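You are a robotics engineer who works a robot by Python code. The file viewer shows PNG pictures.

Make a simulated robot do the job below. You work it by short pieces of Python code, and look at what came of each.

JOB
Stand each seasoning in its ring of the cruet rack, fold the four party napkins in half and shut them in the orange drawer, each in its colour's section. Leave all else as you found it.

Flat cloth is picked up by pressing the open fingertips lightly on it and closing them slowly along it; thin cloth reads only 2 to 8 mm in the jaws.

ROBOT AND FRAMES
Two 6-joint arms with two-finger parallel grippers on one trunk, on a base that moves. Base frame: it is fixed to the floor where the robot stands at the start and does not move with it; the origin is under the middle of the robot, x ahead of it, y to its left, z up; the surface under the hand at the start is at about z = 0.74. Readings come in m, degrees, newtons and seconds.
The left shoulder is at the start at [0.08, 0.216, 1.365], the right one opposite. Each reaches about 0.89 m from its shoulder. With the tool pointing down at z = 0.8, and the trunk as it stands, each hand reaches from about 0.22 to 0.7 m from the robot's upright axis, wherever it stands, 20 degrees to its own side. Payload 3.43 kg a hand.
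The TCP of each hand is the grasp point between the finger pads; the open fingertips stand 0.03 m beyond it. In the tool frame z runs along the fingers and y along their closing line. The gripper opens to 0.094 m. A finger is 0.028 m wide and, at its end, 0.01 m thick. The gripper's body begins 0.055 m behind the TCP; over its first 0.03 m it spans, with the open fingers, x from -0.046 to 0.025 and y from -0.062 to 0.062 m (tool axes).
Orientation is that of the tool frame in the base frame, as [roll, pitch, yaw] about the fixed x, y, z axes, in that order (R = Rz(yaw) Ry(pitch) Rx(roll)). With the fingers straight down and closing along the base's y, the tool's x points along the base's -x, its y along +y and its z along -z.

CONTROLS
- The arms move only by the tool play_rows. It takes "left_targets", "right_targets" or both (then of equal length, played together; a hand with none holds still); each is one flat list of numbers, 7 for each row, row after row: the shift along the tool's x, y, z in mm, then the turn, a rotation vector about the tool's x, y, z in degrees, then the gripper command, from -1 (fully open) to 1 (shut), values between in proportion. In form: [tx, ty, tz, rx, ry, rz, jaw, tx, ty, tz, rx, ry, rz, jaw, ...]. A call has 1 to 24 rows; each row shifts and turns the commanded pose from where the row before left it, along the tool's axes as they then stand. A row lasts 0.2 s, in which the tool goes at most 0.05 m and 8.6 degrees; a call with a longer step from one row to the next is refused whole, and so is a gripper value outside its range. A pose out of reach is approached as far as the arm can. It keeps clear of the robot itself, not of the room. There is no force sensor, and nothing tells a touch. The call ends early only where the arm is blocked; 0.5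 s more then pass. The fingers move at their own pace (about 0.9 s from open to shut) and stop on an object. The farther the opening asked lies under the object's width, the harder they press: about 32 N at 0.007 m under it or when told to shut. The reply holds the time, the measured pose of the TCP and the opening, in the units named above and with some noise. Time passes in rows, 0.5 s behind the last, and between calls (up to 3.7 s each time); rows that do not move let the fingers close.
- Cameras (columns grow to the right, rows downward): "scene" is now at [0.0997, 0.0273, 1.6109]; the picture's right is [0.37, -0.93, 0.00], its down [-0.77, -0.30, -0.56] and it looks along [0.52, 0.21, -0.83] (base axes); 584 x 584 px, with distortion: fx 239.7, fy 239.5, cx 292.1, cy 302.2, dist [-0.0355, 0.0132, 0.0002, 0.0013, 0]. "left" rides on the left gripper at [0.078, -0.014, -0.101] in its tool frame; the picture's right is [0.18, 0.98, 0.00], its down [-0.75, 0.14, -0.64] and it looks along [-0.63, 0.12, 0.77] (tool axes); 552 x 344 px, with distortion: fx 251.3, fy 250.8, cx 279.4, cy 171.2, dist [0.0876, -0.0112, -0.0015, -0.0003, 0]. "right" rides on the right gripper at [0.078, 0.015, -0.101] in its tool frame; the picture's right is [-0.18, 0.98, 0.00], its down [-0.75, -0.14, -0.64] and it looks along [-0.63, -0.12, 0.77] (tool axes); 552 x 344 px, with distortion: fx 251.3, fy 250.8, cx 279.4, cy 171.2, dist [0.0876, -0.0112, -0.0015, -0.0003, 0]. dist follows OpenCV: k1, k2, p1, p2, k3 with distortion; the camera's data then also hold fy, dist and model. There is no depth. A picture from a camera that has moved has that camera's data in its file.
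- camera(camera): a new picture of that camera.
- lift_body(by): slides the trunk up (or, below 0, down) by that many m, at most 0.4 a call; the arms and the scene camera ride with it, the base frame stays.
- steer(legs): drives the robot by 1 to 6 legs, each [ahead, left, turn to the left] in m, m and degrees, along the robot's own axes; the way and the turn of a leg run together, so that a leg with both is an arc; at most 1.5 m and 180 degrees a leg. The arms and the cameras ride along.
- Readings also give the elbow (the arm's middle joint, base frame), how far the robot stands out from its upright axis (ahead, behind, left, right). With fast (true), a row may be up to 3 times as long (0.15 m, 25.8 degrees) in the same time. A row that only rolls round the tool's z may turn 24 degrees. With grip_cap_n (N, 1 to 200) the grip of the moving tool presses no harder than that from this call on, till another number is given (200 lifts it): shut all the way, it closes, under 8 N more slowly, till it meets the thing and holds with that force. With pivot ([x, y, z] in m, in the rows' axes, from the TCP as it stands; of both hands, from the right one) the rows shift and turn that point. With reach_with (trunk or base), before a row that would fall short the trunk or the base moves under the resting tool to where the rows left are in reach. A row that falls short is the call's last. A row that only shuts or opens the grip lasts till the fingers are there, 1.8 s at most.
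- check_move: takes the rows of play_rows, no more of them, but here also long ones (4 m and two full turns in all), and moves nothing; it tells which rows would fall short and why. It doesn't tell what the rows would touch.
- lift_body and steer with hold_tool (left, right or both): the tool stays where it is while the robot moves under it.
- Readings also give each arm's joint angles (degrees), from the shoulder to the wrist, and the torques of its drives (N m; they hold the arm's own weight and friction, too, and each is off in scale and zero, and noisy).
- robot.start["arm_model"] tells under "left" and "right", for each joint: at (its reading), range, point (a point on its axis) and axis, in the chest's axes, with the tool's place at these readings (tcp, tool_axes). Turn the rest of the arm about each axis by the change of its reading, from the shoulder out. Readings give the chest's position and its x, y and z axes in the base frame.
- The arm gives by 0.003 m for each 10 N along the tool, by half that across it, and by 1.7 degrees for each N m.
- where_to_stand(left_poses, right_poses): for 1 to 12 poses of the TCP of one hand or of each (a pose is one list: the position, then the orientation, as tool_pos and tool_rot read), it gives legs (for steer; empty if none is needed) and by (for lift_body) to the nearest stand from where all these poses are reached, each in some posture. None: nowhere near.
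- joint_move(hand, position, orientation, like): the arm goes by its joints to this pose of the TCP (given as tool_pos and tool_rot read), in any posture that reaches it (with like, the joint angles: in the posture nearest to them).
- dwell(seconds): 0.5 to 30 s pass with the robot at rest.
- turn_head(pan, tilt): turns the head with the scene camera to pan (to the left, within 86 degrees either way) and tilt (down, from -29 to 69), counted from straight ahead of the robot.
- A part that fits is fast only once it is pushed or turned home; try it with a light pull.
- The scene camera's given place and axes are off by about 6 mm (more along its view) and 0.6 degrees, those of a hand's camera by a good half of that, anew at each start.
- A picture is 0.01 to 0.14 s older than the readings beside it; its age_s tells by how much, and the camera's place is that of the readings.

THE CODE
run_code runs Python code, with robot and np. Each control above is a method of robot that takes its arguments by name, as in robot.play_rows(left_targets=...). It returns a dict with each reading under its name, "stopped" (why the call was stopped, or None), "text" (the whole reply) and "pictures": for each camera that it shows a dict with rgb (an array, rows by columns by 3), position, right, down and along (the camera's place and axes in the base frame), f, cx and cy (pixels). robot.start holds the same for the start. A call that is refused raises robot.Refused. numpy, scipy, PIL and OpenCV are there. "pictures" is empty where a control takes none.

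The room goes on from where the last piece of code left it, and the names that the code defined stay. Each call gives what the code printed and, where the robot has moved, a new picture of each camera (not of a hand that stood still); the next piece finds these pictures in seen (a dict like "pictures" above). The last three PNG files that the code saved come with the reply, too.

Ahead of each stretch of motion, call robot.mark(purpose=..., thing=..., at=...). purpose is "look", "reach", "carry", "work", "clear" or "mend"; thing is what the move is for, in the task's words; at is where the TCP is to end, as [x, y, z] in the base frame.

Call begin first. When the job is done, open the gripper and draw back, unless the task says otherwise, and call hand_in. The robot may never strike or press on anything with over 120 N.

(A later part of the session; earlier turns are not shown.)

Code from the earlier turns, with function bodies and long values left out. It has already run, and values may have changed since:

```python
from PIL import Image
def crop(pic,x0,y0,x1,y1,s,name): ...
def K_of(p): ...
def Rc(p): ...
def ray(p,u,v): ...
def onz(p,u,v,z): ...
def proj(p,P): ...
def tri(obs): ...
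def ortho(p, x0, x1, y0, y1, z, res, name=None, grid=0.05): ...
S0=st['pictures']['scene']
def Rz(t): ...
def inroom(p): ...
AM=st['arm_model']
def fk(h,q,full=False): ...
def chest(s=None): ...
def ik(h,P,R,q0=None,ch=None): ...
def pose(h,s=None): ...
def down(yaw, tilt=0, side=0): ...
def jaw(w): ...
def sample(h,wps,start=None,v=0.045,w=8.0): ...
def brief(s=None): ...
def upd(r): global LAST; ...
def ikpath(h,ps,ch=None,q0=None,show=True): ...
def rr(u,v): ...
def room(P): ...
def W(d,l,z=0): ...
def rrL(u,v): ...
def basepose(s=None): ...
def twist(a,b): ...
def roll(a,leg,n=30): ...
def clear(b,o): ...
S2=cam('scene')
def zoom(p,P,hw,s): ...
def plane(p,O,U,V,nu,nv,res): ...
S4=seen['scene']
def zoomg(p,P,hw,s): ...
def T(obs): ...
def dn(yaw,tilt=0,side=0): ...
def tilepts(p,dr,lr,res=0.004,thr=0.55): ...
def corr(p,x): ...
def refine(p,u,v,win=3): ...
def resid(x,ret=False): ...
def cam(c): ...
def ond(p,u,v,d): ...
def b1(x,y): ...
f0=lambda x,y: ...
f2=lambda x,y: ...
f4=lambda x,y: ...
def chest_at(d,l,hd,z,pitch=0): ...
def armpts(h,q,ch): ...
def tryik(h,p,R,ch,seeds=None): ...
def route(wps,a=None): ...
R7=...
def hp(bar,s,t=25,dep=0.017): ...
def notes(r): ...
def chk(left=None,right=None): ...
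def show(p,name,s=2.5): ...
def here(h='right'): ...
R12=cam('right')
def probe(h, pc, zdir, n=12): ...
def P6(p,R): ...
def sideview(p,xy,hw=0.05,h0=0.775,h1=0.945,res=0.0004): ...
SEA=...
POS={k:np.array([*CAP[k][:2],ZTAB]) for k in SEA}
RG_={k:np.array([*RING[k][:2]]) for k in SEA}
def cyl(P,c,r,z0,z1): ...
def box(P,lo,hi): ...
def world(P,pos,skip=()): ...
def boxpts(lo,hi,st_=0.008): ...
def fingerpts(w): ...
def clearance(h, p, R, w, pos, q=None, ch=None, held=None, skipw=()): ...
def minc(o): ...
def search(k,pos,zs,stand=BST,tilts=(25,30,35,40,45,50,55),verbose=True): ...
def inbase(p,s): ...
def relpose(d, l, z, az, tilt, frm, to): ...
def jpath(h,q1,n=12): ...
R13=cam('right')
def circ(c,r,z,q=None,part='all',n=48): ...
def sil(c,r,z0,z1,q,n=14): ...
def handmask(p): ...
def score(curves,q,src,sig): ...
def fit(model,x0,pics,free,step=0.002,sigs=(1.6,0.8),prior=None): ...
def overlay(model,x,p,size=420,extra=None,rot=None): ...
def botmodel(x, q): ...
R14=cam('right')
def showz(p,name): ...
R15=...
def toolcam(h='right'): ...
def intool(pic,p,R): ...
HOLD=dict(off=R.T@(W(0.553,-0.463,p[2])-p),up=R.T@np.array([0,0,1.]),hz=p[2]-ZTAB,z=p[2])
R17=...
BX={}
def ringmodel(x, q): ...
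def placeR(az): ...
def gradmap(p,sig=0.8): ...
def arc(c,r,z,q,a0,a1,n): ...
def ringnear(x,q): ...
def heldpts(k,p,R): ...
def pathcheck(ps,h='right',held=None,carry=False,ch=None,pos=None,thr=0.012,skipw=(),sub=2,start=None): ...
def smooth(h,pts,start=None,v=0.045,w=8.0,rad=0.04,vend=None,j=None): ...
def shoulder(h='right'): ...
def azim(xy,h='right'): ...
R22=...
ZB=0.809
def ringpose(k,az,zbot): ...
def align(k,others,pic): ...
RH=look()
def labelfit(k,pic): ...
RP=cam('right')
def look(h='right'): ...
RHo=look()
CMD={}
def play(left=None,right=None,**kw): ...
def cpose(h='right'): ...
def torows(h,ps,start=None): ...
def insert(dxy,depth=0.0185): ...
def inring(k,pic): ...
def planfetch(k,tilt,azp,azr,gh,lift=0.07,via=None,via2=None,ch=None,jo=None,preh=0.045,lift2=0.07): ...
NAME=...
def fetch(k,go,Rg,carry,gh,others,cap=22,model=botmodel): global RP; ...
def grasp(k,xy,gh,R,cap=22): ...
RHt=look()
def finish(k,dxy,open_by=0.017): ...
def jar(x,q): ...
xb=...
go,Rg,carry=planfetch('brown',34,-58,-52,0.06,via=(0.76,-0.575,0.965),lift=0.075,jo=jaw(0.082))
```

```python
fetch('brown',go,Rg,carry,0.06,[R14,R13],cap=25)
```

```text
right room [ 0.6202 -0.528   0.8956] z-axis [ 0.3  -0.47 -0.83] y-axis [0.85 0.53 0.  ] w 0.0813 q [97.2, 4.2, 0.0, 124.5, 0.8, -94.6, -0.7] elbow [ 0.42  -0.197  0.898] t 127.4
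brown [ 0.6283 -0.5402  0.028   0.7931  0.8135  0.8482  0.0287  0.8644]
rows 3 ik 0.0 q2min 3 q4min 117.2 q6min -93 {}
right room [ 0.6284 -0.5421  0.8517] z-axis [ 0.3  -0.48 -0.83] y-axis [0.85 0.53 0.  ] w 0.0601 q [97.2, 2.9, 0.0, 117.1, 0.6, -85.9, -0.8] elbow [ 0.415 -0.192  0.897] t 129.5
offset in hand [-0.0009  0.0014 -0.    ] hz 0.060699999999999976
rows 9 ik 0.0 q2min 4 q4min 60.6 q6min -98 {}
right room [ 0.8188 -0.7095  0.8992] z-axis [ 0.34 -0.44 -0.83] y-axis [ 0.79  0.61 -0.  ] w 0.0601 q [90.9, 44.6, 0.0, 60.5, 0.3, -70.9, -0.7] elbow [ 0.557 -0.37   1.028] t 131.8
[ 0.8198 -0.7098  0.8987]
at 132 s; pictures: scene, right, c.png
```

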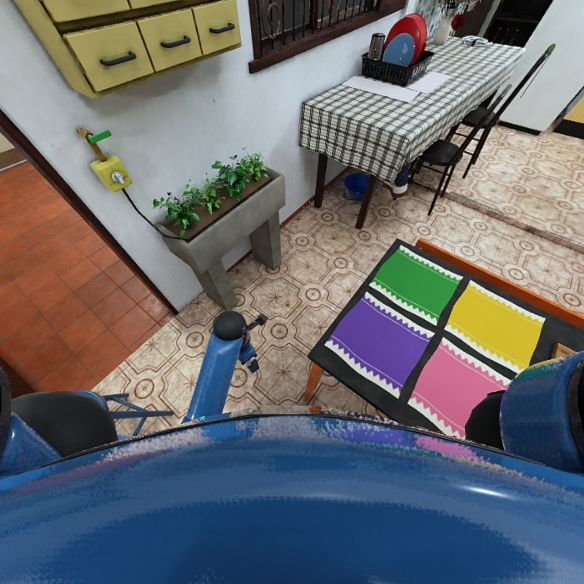

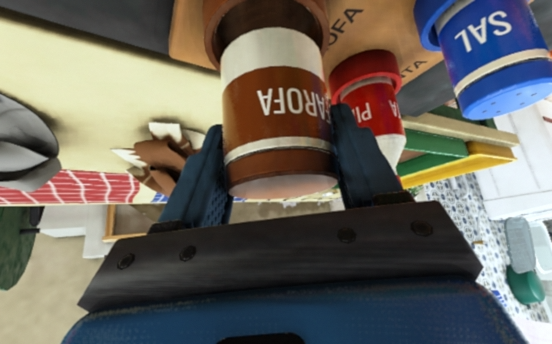

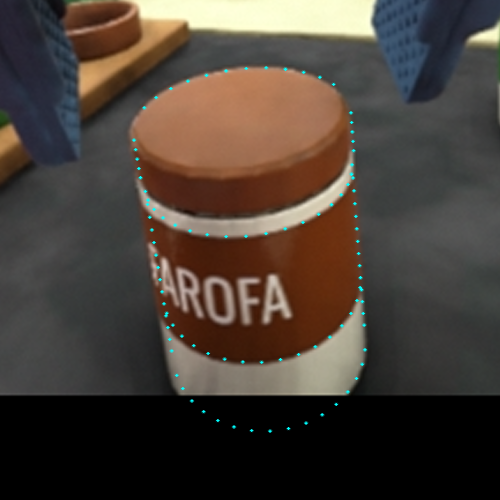

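```python
RHb=look(); show(RHb,'b.png')
res=align('brown',[RH,R13],RHb)
```

```text
ring z fixed [ 0.8183 -0.7085  0.0319  0.0036  0.829   0.809 ] 
ring multi   [ 0.8185 -0.7081  0.032   0.0038  0.8295  0.809 ] 
foot by grasp [ 0.8178 -0.7082] 0.8385 
foot r fixed [ 0.819  -0.7088  0.0285  0.8414  0.8622] 
foot z fixed [ 0.8201 -0.7108  0.0289  0.8395  0.8608]
at 132 s; pictures: b.png, a.png
```

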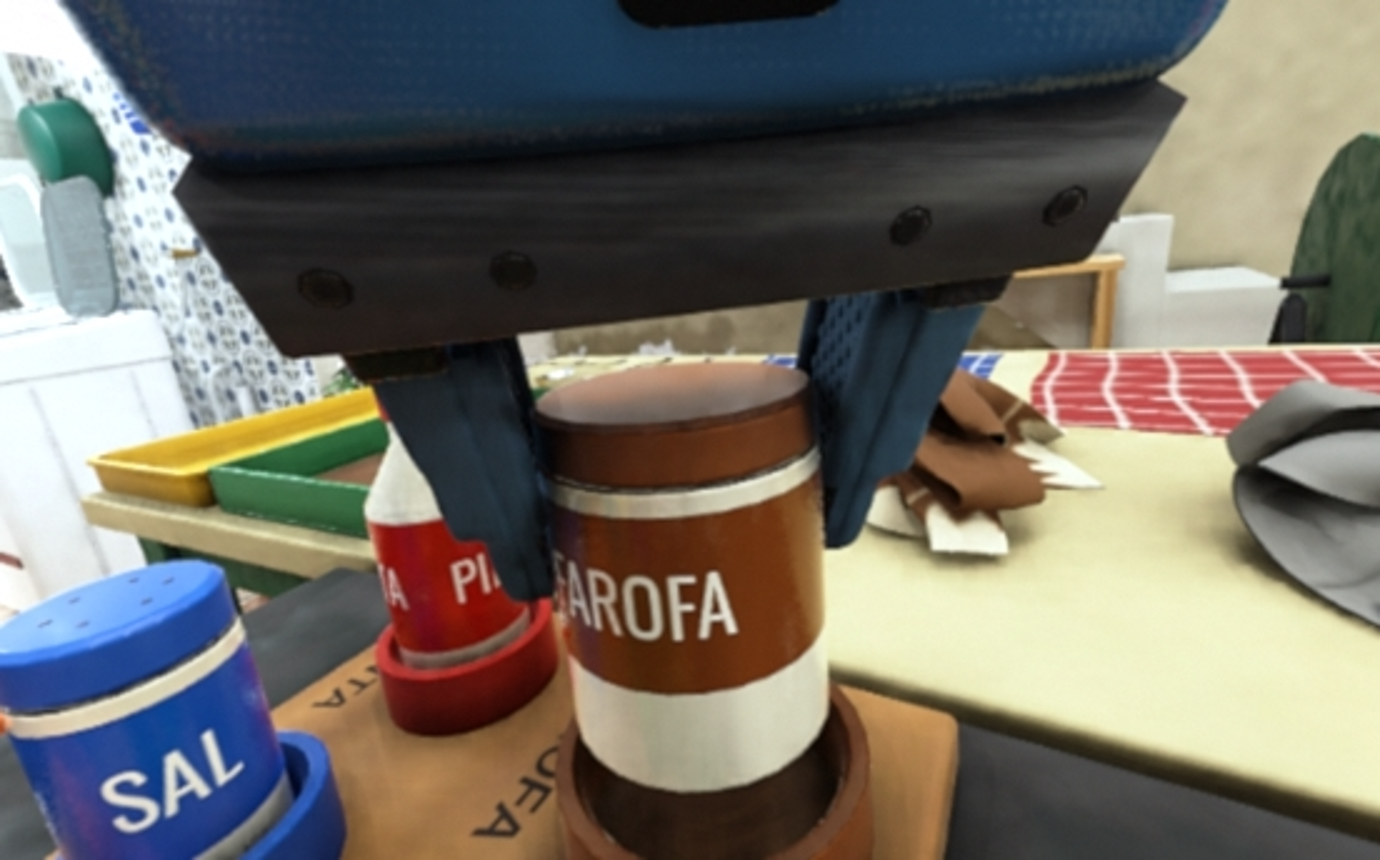

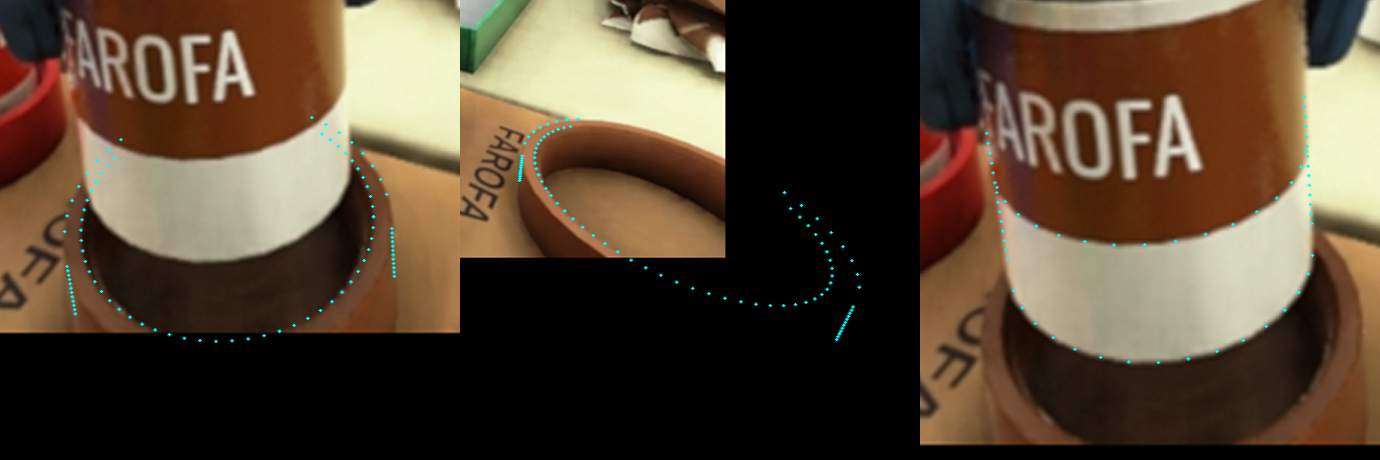

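```python
pic=finish('brown',(-0.0008,0.001))
for t,azp,azr in ((45,-98,-32),(50,-98,-40)):
    go,Rg,carry=planfetch('green',t,azp,azr,0.084,via=(0.68,-0.66,0.99),lift=0.075,preh=0.06,jo=jaw(0.074),lift2=0.06)
```

```text
right room [ 0.8196 -0.7096  0.8702] z-axis [ 0.34 -0.44 -0.83] y-axis [ 0.79  0.61 -0.  ] w 0.0601 q [90.8, 43.7, 0.0, 56.9, 0.3, -66.5, -0.6] elbow [ 0.553 -0.366  1.016] t 133.0
target [ 0.819  -0.7088  0.8702] torques [-0.4, 25.17, -0.52, 7.2, 0.15, 0.94, -0.02] [-0.45, 24.55, -0.58, 7.78, 0.06, 0.97, 0.0]
brown label foot z 0.8325
right room [ 0.8196 -0.7099  0.8713] z-axis [ 0.34 -0.44 -0.83] y-axis [ 0.79  0.61 -0.  ] w 0.0771 q [90.8, 43.8, 0.0, 56.9, 0.3, -66.5, -0.6] elbow [ 0.556 -0.365  1.017] t 133.7
brown label foot z 0.8319
go rows 10 ik 0.0 q2min 18 q4min 60.3 q6min -91 {'fing:brown': (0.01, 0), 'fing:green': (0.001, 7)}
fin rows 4 ik 0.0 q2min 16 q4min 100.0 q6min -86 {'fing:green': (0.012, 1), 'body:green': (0.005, 3)}
carry rows 12 ik 0.0 q2min 17 q4min 87.7 q6min -85 {}
every row is in reach
go rows 10 ik 0.0 q2min 15 q4min 60.4 q6min -85 {'fing:brown': (0.01, 0), 'fing:green': (0.002, 7)}
fin rows 4 ik 0.0 q2min 14 q4min 100.6 q6min -80 {'fing:green': (0.012, 1), 'body:green': (0.01, 3)}
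carry rows 11 ik 0.0 q2min 15 q4min 90.4 q6min -79 {}
every row is in reach
at 134 s; pictures: scene, right, b.png, c.png
```

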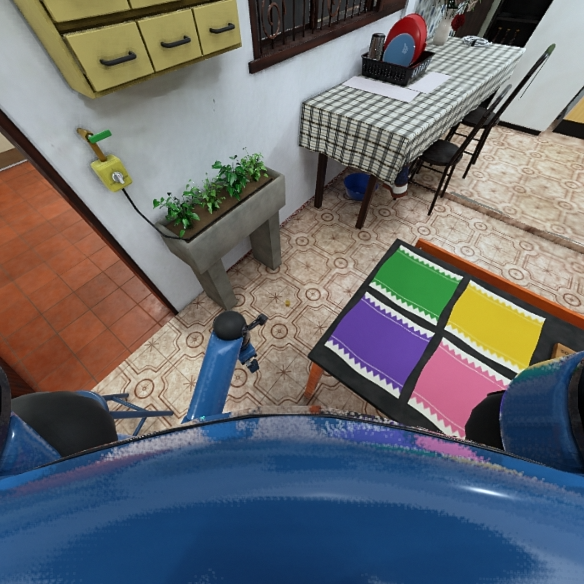

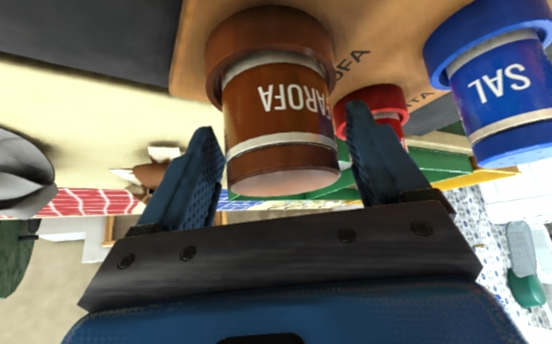

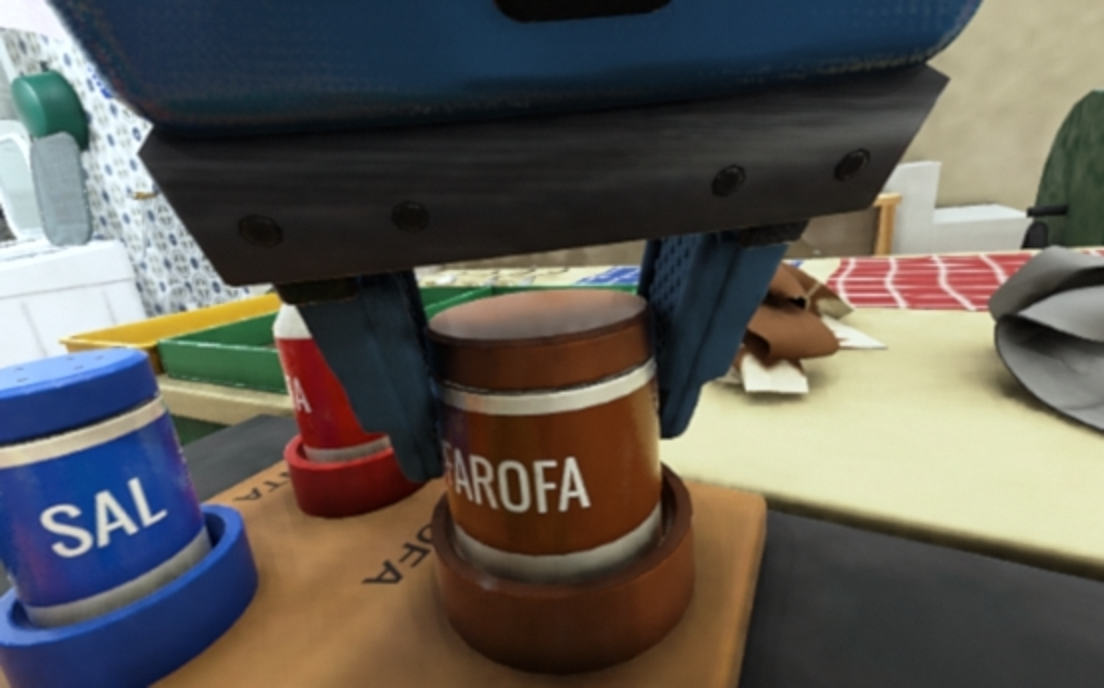

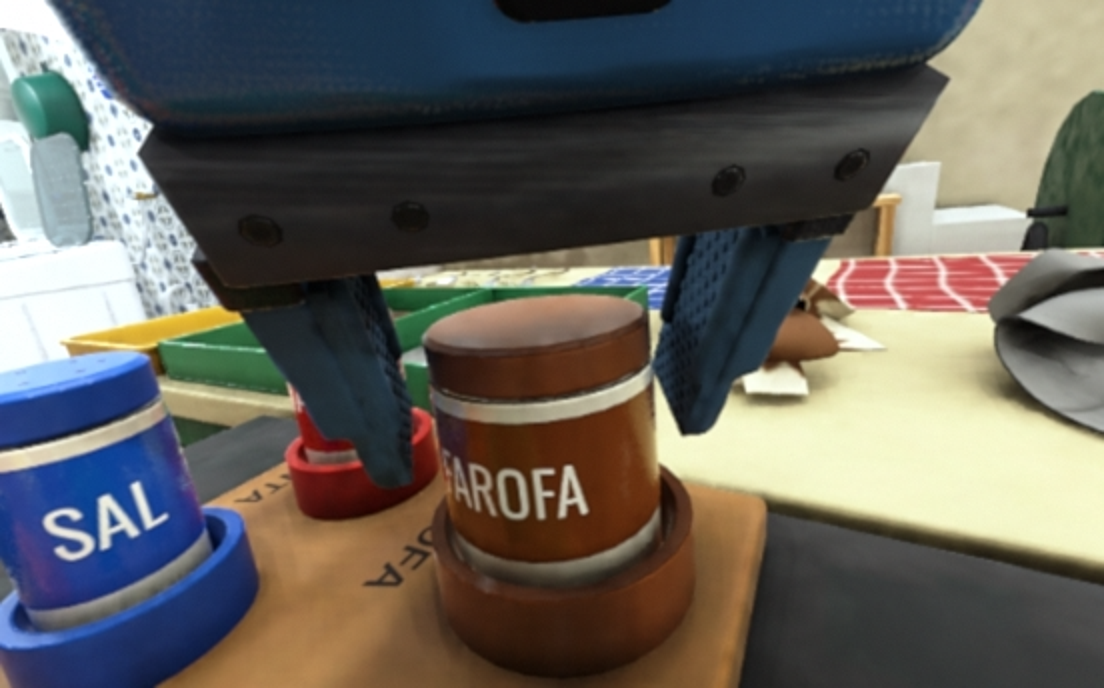

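```python
go,Rg,carry=planfetch('green',50,-98,-40,0.084,via=(0.61,-0.62,1.01),lift=0.075,preh=0.07,jo=jaw(0.074),lift2=0.06)
ok,wc=pathcheck(go,thr=0.008)
if ok and not wc: fetch('green',go,Rg,carry,0.084,[R13,R14,R12],cap=28)
```

```text
go rows 11 ik 0.0 q2min 16 q4min 60.5 q6min -91 {'fing:brown': (0.01, 0)}
fin rows 4 ik 0.0 q2min 14 q4min 100.6 q6min -81 {'fing:green': (0.012, 2), 'body:green': (0.01, 3)}
carry rows 11 ik 0.0 q2min 15 q4min 90.4 q6min -79 {}
every row is in reach
rows 11 ik 0.0 q2min 16 q4min 60.5 q6min -91 {}
right room [ 0.5426 -0.6703  0.9438] z-axis [-0.1  -0.76 -0.64] y-axis [ 0.99 -0.14  0.  ] w 0.0742 q [102.6, 15.8, 0.0, 111.0, -25.2, -82.5, 26.7] elbow [ 0.446 -0.267  0.914] t 136.3
green [ 0.5413 -0.6855  0.0248  0.7926  0.814   0.8787  0.0117  0.9358]
rows 4 ik 0.0 q2min 13 q4min 100.9 q6min -81 {}
right room [ 0.5407 -0.6849  0.876 ] z-axis [-0.11 -0.76 -0.64] y-axis [ 0.99 -0.14  0.  ] w 0.0531 q [103.7, 13.3, 0.0, 101.1, -25.6, -71.0, 31.1] elbow [ 0.437 -0.255  0.913] t 140.1
offset in hand [-0.0001 -0.0004 -0.    ] hz 0.08499999999999996
rows 10 ik 0.0 q2min 14 q4min 93.8 q6min -79 {}
right room [ 0.8197 -0.6096  0.9239] z-axis [ 0.59 -0.49 -0.65] y-axis [0.64 0.77 0.  ] w 0.0531 q [87.6, 24.4, 0.0, 93.7, 7.8, -68.7, -8.8] elbow [ 0.506 -0.28   0.938] t 142.5
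[ 0.8187 -0.6097  0.923 ]
at 143 s; pictures: scene, right, c.png
```

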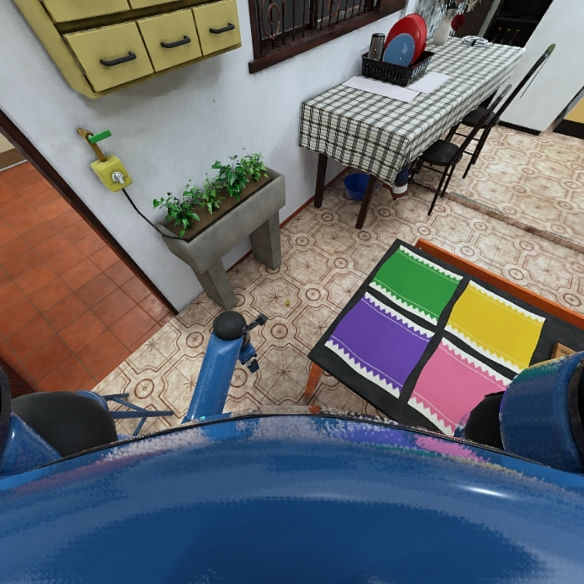

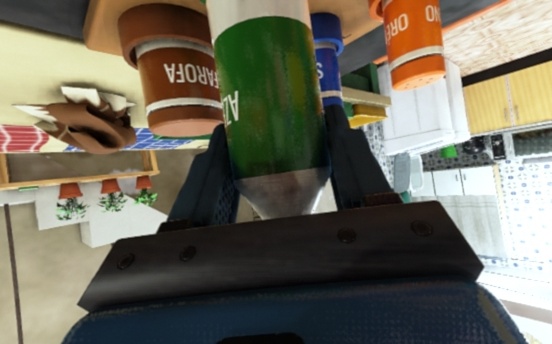

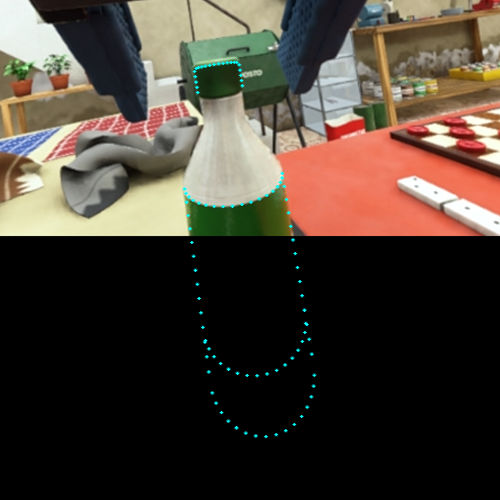

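```python
RHg=look(); show(RHg,'b.png')
def ringfull(x,q): return [circ(x,x[2],x[4],q,'all',60),circ(x,x[2]+x[3],x[4],q,'back',30),sil(x,x[2]+x[3],x[4]-.015,x[4]-.002,q,10),circ(x,x[2]+x[3],x[5],q,'front',30)]
xg=fit(ringfull,[*RG_['green'],0.028,0.0038,0.829,0.809],[RHt,R13,R14,R17,RHo],range(6),step=0.0008,sigs=(1,0.7)); print('green ring',xg.round(4))
xg2=fit(ringfull,[*RG_['green'],0.028,0.0038,0.829,0.809],[RHt,R13,R14,R17,RHo],range(3),step=0.0008,sigs=(1,0.7)); print('green ring',xg2.round(4))
mb=lambda x,q:[arc(x,x[2],x[4],q,-90,40,30),circ(x,x[2]+x[3],x[5],q,'front',30),sil(x,x[2]+x[3],x[4]-.015,x[4]-.002,q,10)]
xbr=fit(mb,[0.8185,-0.7081,0.032,0.0038,0.8293,0.809],[RHg],[0,1],step=0.0008); print('brown ring now',xbr.round(4))
mm=lambda x,q:[sil(x,x[2],x[4]-0.005,x[5]-0.03,q),circ(x,x[2],x[4],q,'front',32),circ(x,x[2],x[5],q,'front',32)]
p,R=pose('right'); bc=room(p+R@HOLD['off']); zb=bc[2]-HOLD['hz']
xa=fit(mm,[bc[0],bc[1],0.0248,zb,zb+0.023,zb+0.088],[RHg],[0,1,4,5],step=0.0008); print('by grasp',bc,'axis seen',xa.round(4))
Image.fromarray(np.hstack([overlay(ringfull,xg2,RHt,340),overlay(ringfull,xg2,R13,340),overlay(mb,xbr,RHg,340),overlay(mm,xa,RHg,340)])).save('a.png')
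```

```text
green ring [ 0.8203 -0.6092  0.0283  0.0035  0.8282  0.8073]
green ring [ 0.8194 -0.6082  0.0285  0.0038  0.829   0.809 ]
brown ring now [ 0.8172 -0.7063  0.032   0.0038  0.8293  0.809 ]
by grasp [ 0.82   -0.6099  0.9239] axis seen [ 0.8165 -0.6075  0.0248  0.8389  0.8641  0.9275]
at 143 s; pictures: b.png, a.png
```

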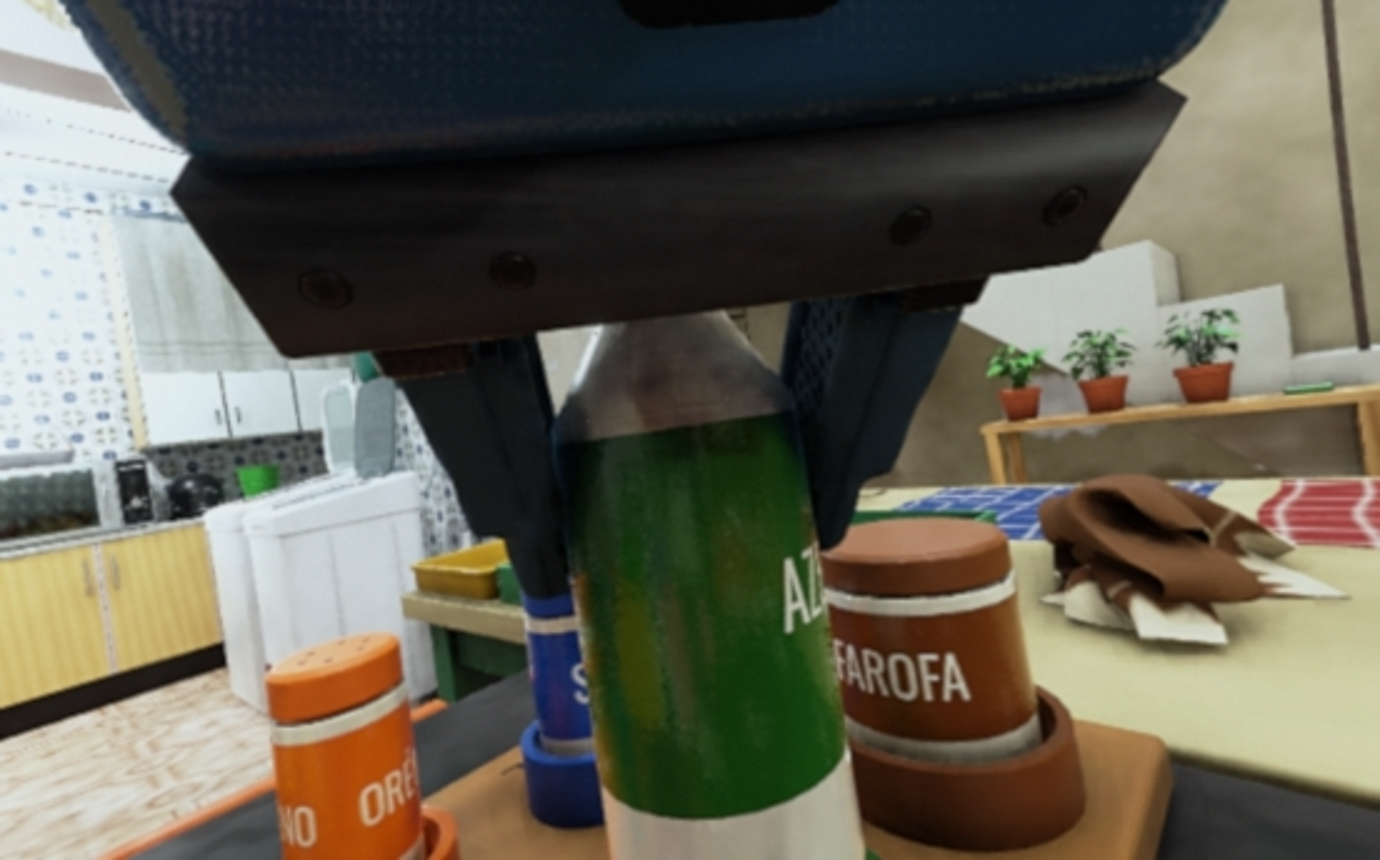

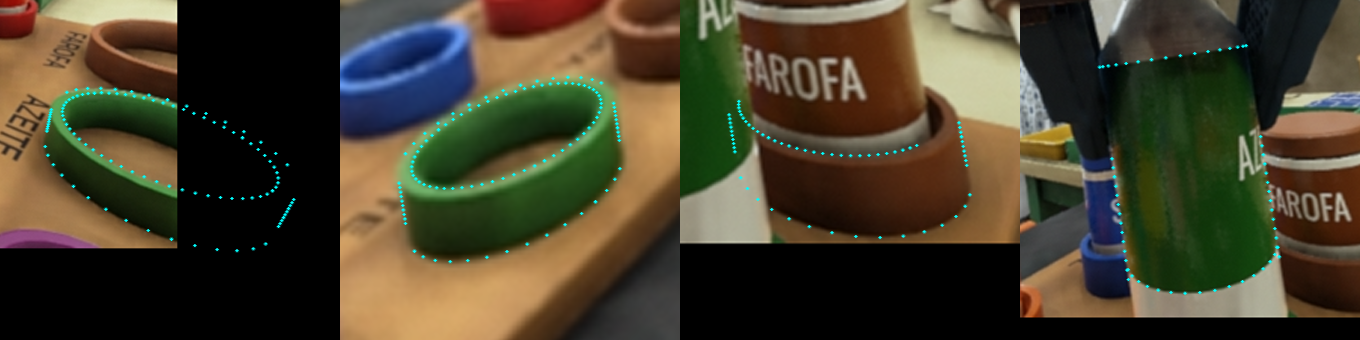

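```python
RG_['green'][:]=[0.8195,-0.6087]
pic=finish('green',(0.0,0.0015))
```

```text
right room [ 0.8192 -0.6083  0.8978] z-axis [ 0.59 -0.49 -0.65] y-axis [0.64 0.77 0.  ] w 0.0531 q [87.5, 22.6, 0.0, 91.2, 7.9, -64.5, -9.3] elbow [ 0.498 -0.274  0.937] t 143.8
target [ 0.8187 -0.6082  0.8945] torques [-0.5, 19.87, -0.5, 8.26, 0.16, 1.44, 0.05] [0.4, 20.14, -0.54, 7.79, 0.33, 1.62, -0.05]
green label foot z 0.8289
right room [ 0.8186 -0.61    0.8949] z-axis [ 0.59 -0.49 -0.65] y-axis [0.64 0.77 0.  ] w 0.0703 q [87.6, 22.7, 0.0, 90.8, 8.0, -64.3, -9.4] elbow [ 0.501 -0.275  0.936] t 145.4
green label foot z 0.8316
at 145 s; pictures: scene, right, b.png, c.png
```

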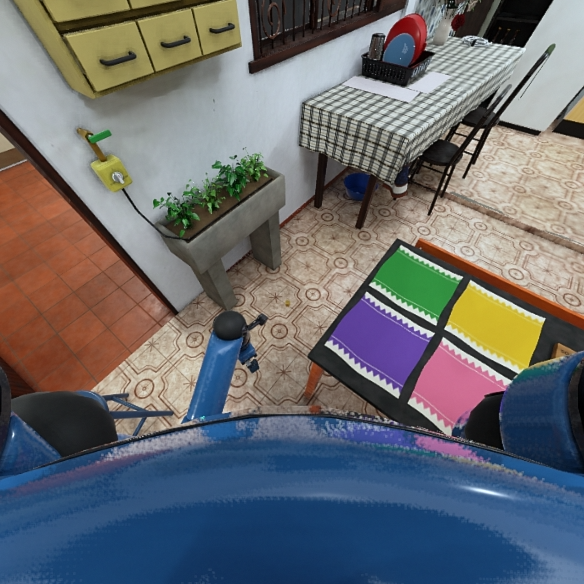

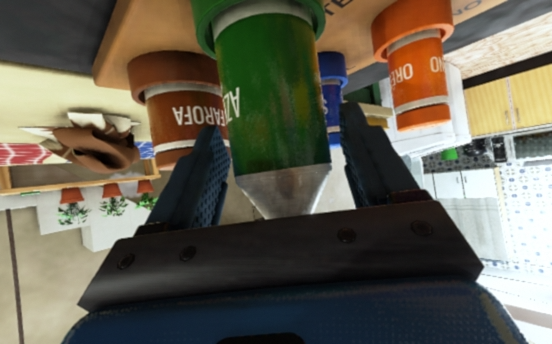

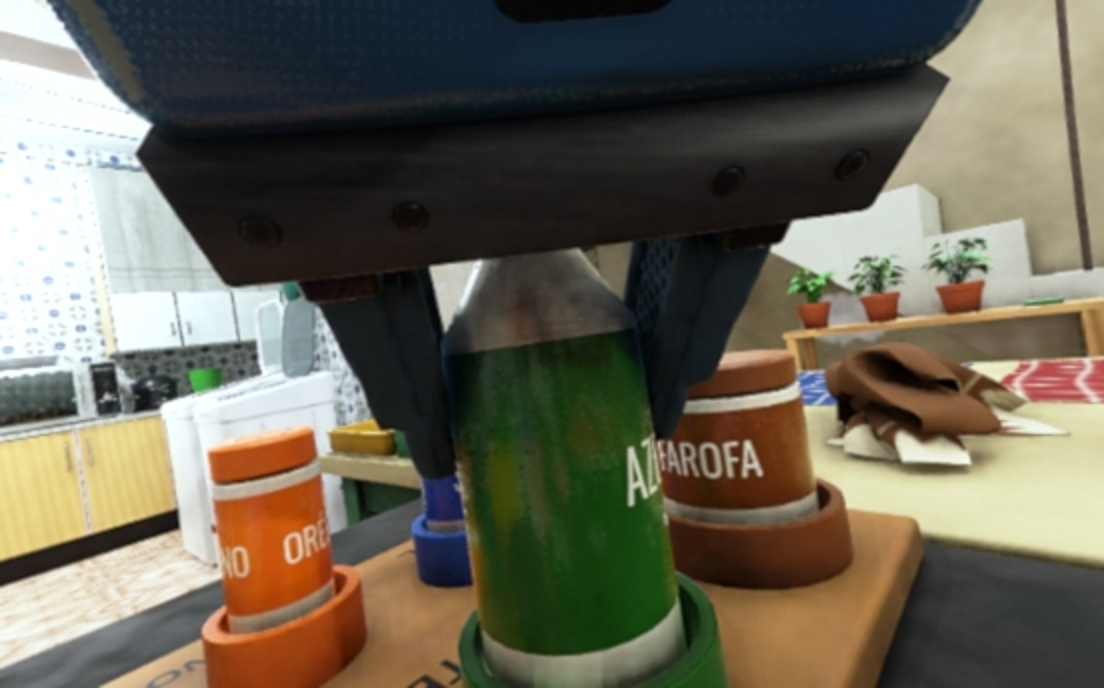

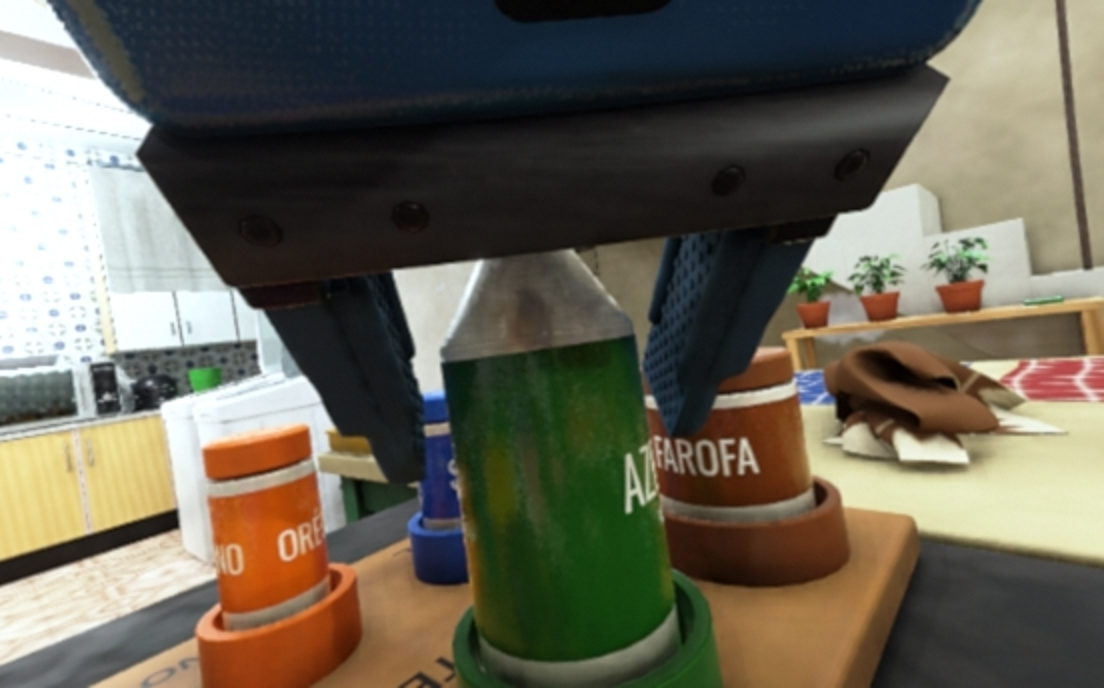

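```python
xp=fit(ringfull,[*RG_['purple'],0.026,0.0038,0.829,0.809],[R12,R7,S4,RHt,pic] ,range(3),step=0.0008,sigs=(1,0.7)); print('purple ring',xp.round(4))
go,Rg,carry=planfetch('purple',46,-43,-40,0.074,via=(0.745,-0.505,1.0),lift=0.10,preh=0.066,jo=jaw(0.07),lift2=0.055)
ok,wc=pathcheck(go,thr=0.007)
if ok and not wc: fetch('purple',go,Rg,carry,0.074,[R15,R14,R12],cap=26)
```

```text
purple ring [ 0.8217 -0.5084  0.0241  0.0038  0.829   0.809 ]
go rows 9 ik 0.0 q2min -2 q4min 93.3 q6min -95 {'fing:green': (0.009, 0)}
fin rows 4 ik 0.0 q2min -5 q4min 123.3 q6min -84 {'fing:purple': (0.013, 1), 'body:purple': (0.007, 3)}
carry rows 7 ik 0.0 q2min -4 q4min 104.2 q6min -83 {}
every row is in reach
rows 9 ik 0.0 q2min -2 q4min 93.3 q6min -95 {}
right room [ 0.7011 -0.443   0.9326] z-axis [ 0.53 -0.49 -0.69] y-axis [0.68 0.73 0.  ] w 0.0703 q [82.1, -2.2, 0.0, 133.7, 0.9, -85.3, -0.7] elbow [ 0.4   -0.159  0.889] t 147.8
purple [ 0.7125 -0.4534  0.0225  0.7939  0.815   0.871   0.011   0.9239]
rows 4 ik 0.0 q2min -5 q4min 123.2 q6min -84 {}
right room [ 0.7141 -0.4542  0.8658] z-axis [ 0.53 -0.49 -0.69] y-axis [0.69 0.73 0.  ] w 0.0475 q [81.9, -5.1, 0.0, 123.4, 0.4, -72.1, -0.3] elbow [ 0.387 -0.148  0.892] t 150.4
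offset in hand [-0.0013  0.0012  0.    ] hz 0.07479999999999998
rows 6 ik 0.0 q2min -4 q4min 107.0 q6min -83 {}
right room [ 0.8217 -0.5112  0.9142] z-axis [ 0.55 -0.47 -0.69] y-axis [0.65 0.76 0.  ] w 0.0475 q [78.3, 15.6, 0.0, 107.2, 0.0, -76.5, 0.3] elbow [ 0.489 -0.233  0.914] t 152.1
[ 0.8208 -0.5101  0.9128]
at 152 s; pictures: scene, right, c.png
```

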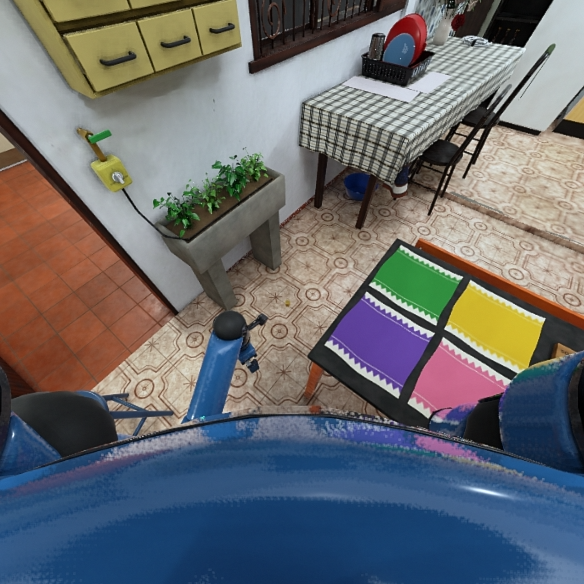

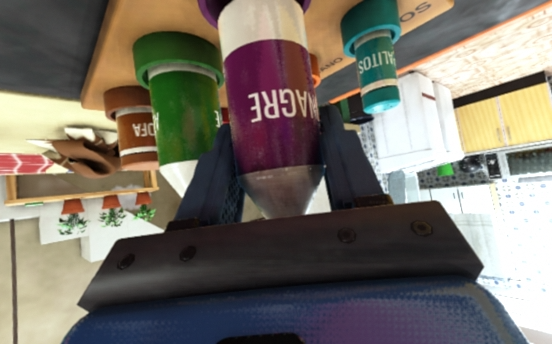

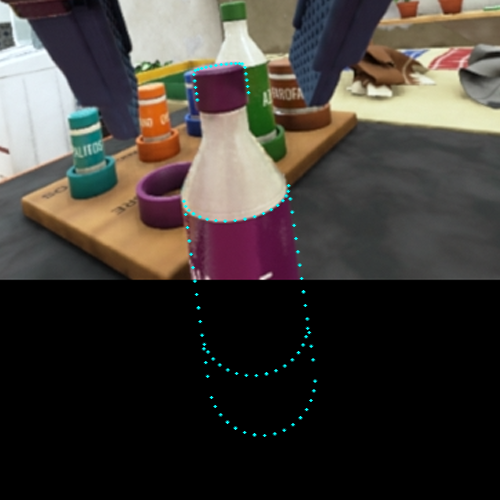

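```python
RHp=look(); show(RHp,'b.png')
mr=lambda x,q:[arc(x,x[2],x[4],q,100,135,10),arc(x,x[2],x[4],q,-135,-100,10),arc(x,x[2]+x[3],x[4],q,100,135,10),arc(x,x[2]+x[3],x[4],q,-135,-100,10)]
x1=fit(mr,[0.8195,-0.5085,0.026,0.0038,0.829,0.809],[RHp],[0,1],step=0.0008,sigs=(1,0.7)); print('ring in this picture',x1.round(4))
x2=fit(ringfull,[0.8195,-0.5085,0.026,0.0038,0.829,0.809],[R12,R7,RP,RHt],[0,1],step=0.0008,sigs=(1,0.7)); print('ring earlier',x2.round(4))
xgr=fit(mb,[0.8195,-0.6087,0.0285,0.0038,0.829,0.809],[RHp],[0,1],step=0.0008); print('green ring now',xgr.round(4))
p,R=pose('right'); bc=room(p+R@HOLD['off']); zb=bc[2]-HOLD['hz']
xa=fit(mm,[bc[0],bc[1],0.0227,zb,zb+0.023,zb+0.08],[RHp],[0,1,4,5],step=0.0008); print('by grasp',bc,zb,'axis seen',xa.round(4))
Image.fromarray(np.hstack([overlay(ringfull,x1,RHp,340),overlay(ringfull,x2,RP,340),overlay(ringfull,x2,RHt,340),overlay(mm,xa,RHp,340)])).save('a.png')
```

```text
ring in this picture [ 0.8175 -0.5055  0.026   0.0038  0.829   0.809 ]
ring earlier [ 0.8189 -0.5091  0.026   0.0038  0.829   0.809 ]
green ring now [ 0.8195 -0.606   0.0285  0.0038  0.829   0.809 ]
by grasp [ 0.8204 -0.5101  0.9142] 0.8394 axis seen [ 0.8212 -0.5084  0.0227  0.8394  0.8609  0.9192]
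at 152 s; pictures: b.png, a.png
```

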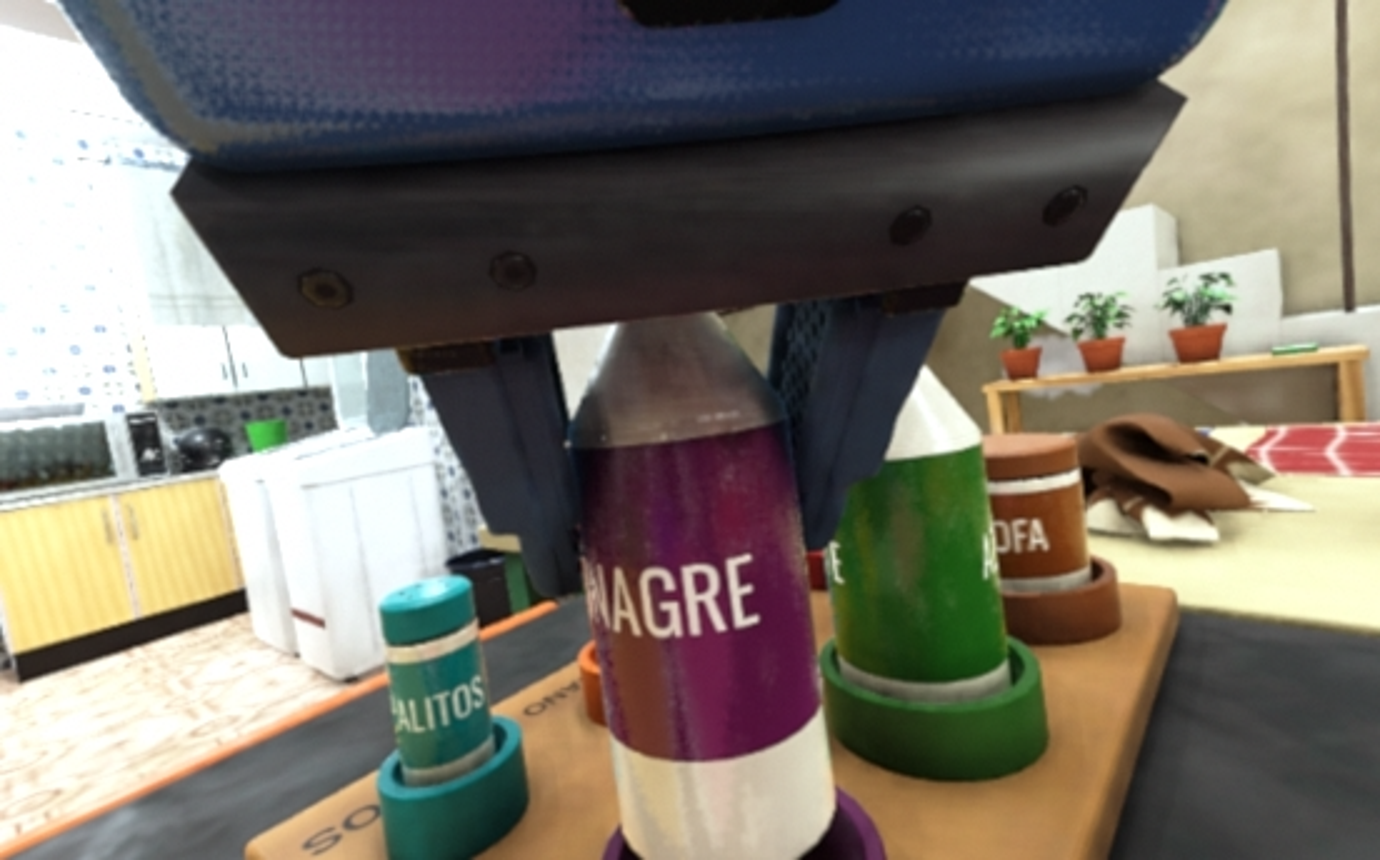

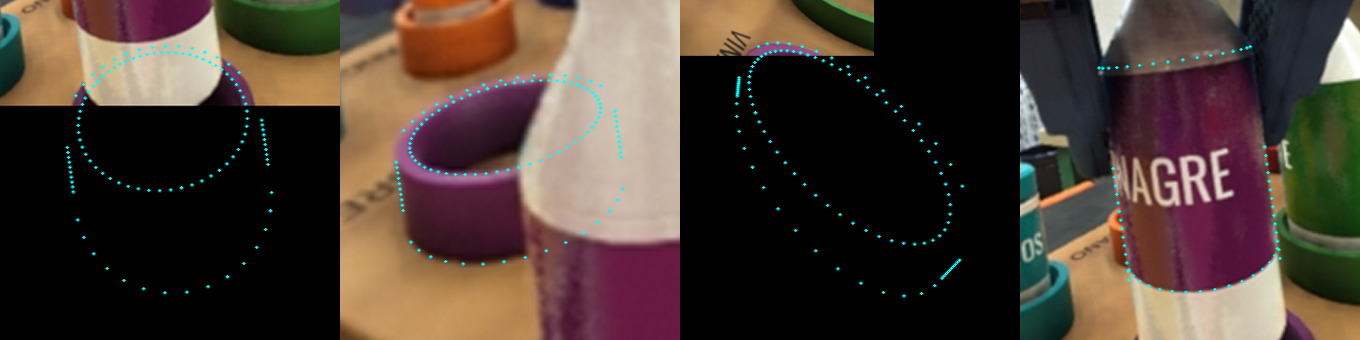

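```python
pic=finish('purple',(-0.0025,0.002))
```

```text
right room [ 0.8186 -0.5084  0.8867] z-axis [ 0.55 -0.47 -0.69] y-axis [0.65 0.76 0.  ] w 0.0475 q [78.4, 13.2, 0.0, 105.0, 0.1, -71.8, 0.3] elbow [ 0.478 -0.221  0.912] t 153.7
target [ 0.8183 -0.5081  0.8843] torques [-0.54, 16.06, -0.5, 7.51, 0.03, 1.23, 0.01] [0.11, 14.99, -0.47, 7.73, 0.05, 1.21, -0.02]
purple label foot z 0.8302
right room [ 0.8183 -0.5096  0.8871] z-axis [ 0.55 -0.47 -0.69] y-axis [0.65 0.76 0.  ] w 0.0645 q [78.3, 13.3, 0.0, 104.9, 0.0, -71.8, 0.3] elbow [ 0.476 -0.22   0.912] t 155.0
purple label foot z 0.8324
at 155 s; pictures: scene, right, b.png, c.png
```

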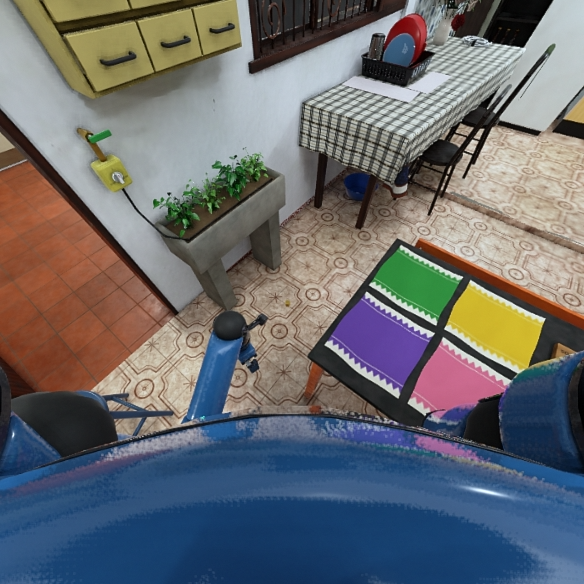

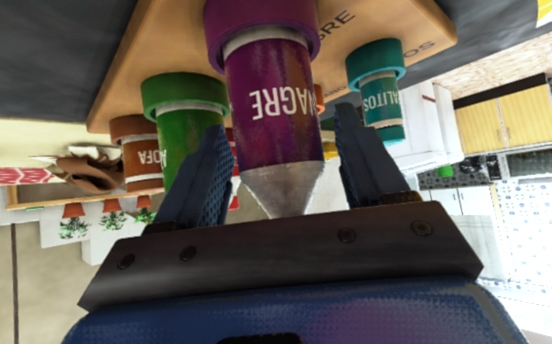

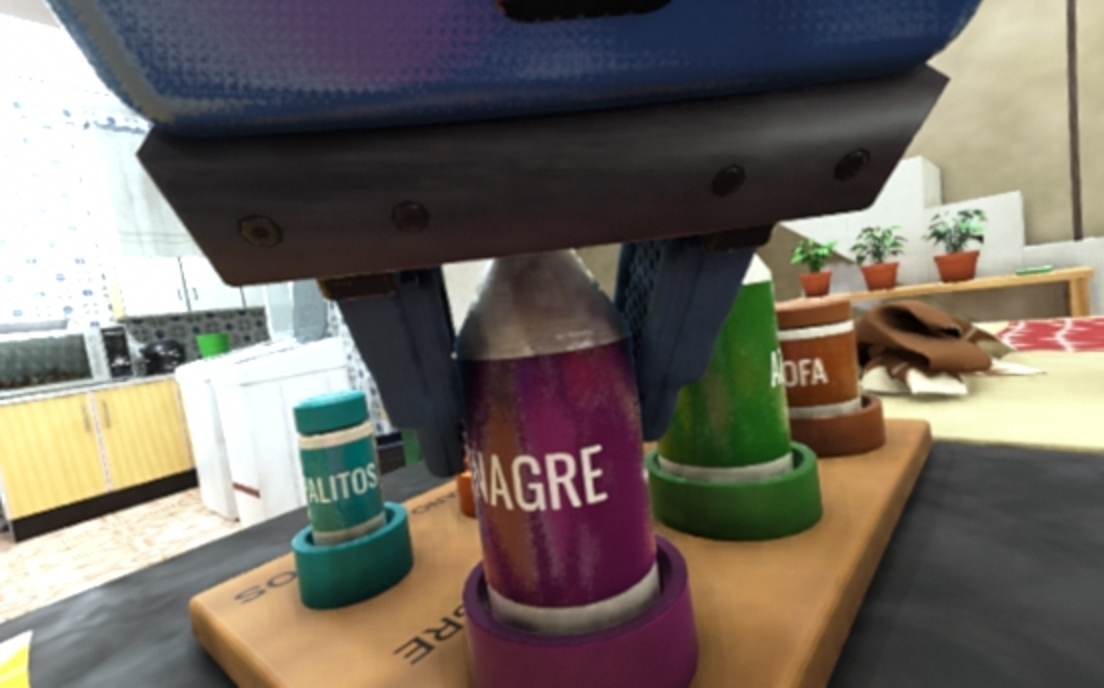

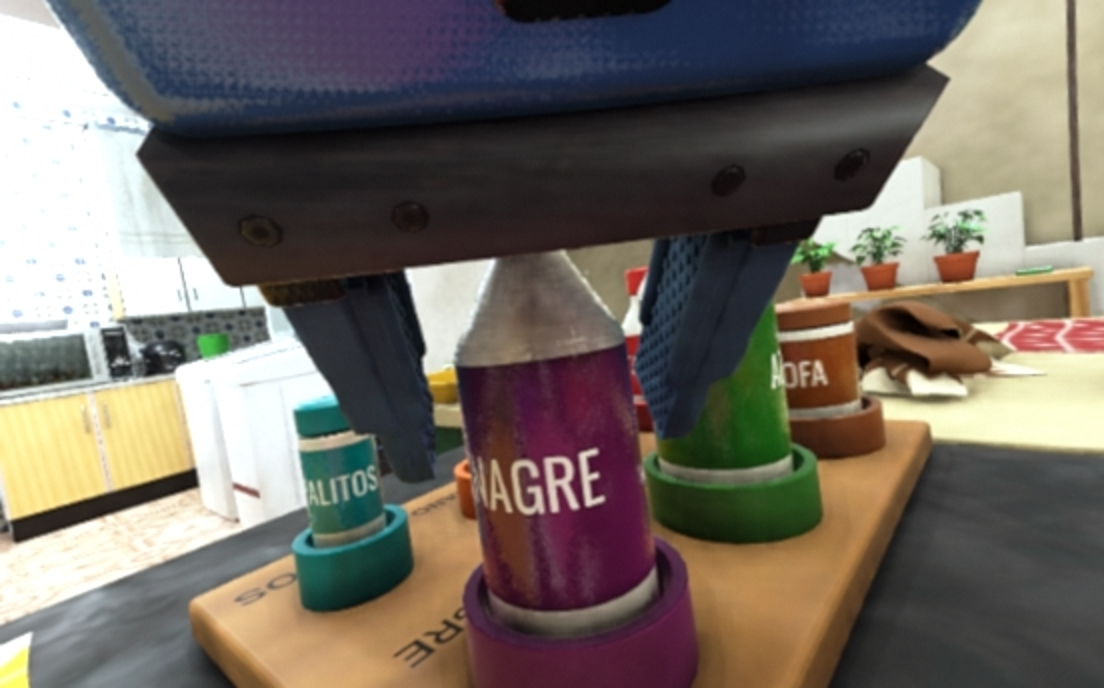

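```python
AM['left']['range'][1]=[-18.,124.]
robot.mark(purpose="clear",thing="purple seasoning (vinagre)",at=list(pose('right')[0]+[0,0,0.11]))
upd(robot.lift_body(by=0.11)); CMD.clear(); here(); here('left')
F=(0.165,-0.01,-15); bp=basepose()
pl_,Rl_=relpose(0.655,-0.15,0.91,-90,0,F,bp)
pr=smooth('right',[(W(0.74,-0.445,0.985),dn(-15,30)),(W(0.655,-0.375,0.915),dn(90,0))],j=jaw(0.046),w=8.3)
# the left hand rolls the way its last joint allows
p,R=pose('left'); z=room(-R[:,0]); a0=np.degrees(np.arctan2(z[1],z[0])); a1=-90+bp[2]-F[2]; print(a0,a1)
n=max(len(pr),int(np.ceil(abs(a0%360-a1)/8.3)))
pl=[(p+(pl_-p)*min(1,s*1.0),dn(a0%360+(a1-a0%360)*s),jaw(0.046)) for s in np.linspace(0,1,n+1)[1:]]
pathcheck(pr); pathcheck(pl,'left'); ikpath('left',pl); ikpath('right',pr)
print(len(pl),len(pr),chk(left=pl[:24],right=pr[:24]))
legs=route([(0.16,-0.01,30),F])
```

```text
right room [ 0.8192 -0.509   0.9955] z-axis [ 0.55 -0.47 -0.69] y-axis [0.65 0.76 0.  ] w 0.0645 q [78.3, 13.3, 0.0, 104.6, 0.0, -71.6, 0.3] elbow [ 0.479 -0.22   1.022] t 156.9
left room [0.3634 0.2916 0.8862] z-axis [ 0.01  0.01 -1.  ] y-axis [-0.29 -0.96 -0.01] w 0.0942 q [-16.7, -13.3, 0.0, 126.0, -0.3, -112.1, 141.3] elbow [0.074 0.179 1.003] t 156.9
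162.90232602052498 -36.89999999999999
rows 17 ik 8.3 q2min 2 q4min 106.7 q6min -115 {}
rows 25 ik 0.0 q2min -12 q4min 86.3 q6min -114 {}
left rows 25 max err 0.0 at 0 qmin [ -27.  -11.    0.   86.    0. -114.  -48.] qmax [ -17.   23.    0.  124.    0. -109.  134.] end [ -27.   23.    0.   86.    0. -109.  -48.]
right rows 17 max err 8.3 at 15 qmin [  79.    2.    0.  109.   -0. -115. -131.] qmax [ 86.  12.   0. 116.  18. -79.  -8.] end [  79.    2.    0.  116.   -0. -115. -131.]
25 17 right hand would fall short: row 14, 16 (row 14: joint 5 at its end (1 is at the shoulder); short by 0.009 m and 8.0 degrees; the last pose is in reach with the trunk moved by 0.05 m; with reach_with the robot looks for a place from which the rows are in reach)
{'legN': 0.043, 'legN2': 0.082, 'red': 0.011, 'legN3': 0.043, 'red2': 0.037, 'red3': 0.049} nut centre 0.847
at 157 s; pictures: scene, right, left
```

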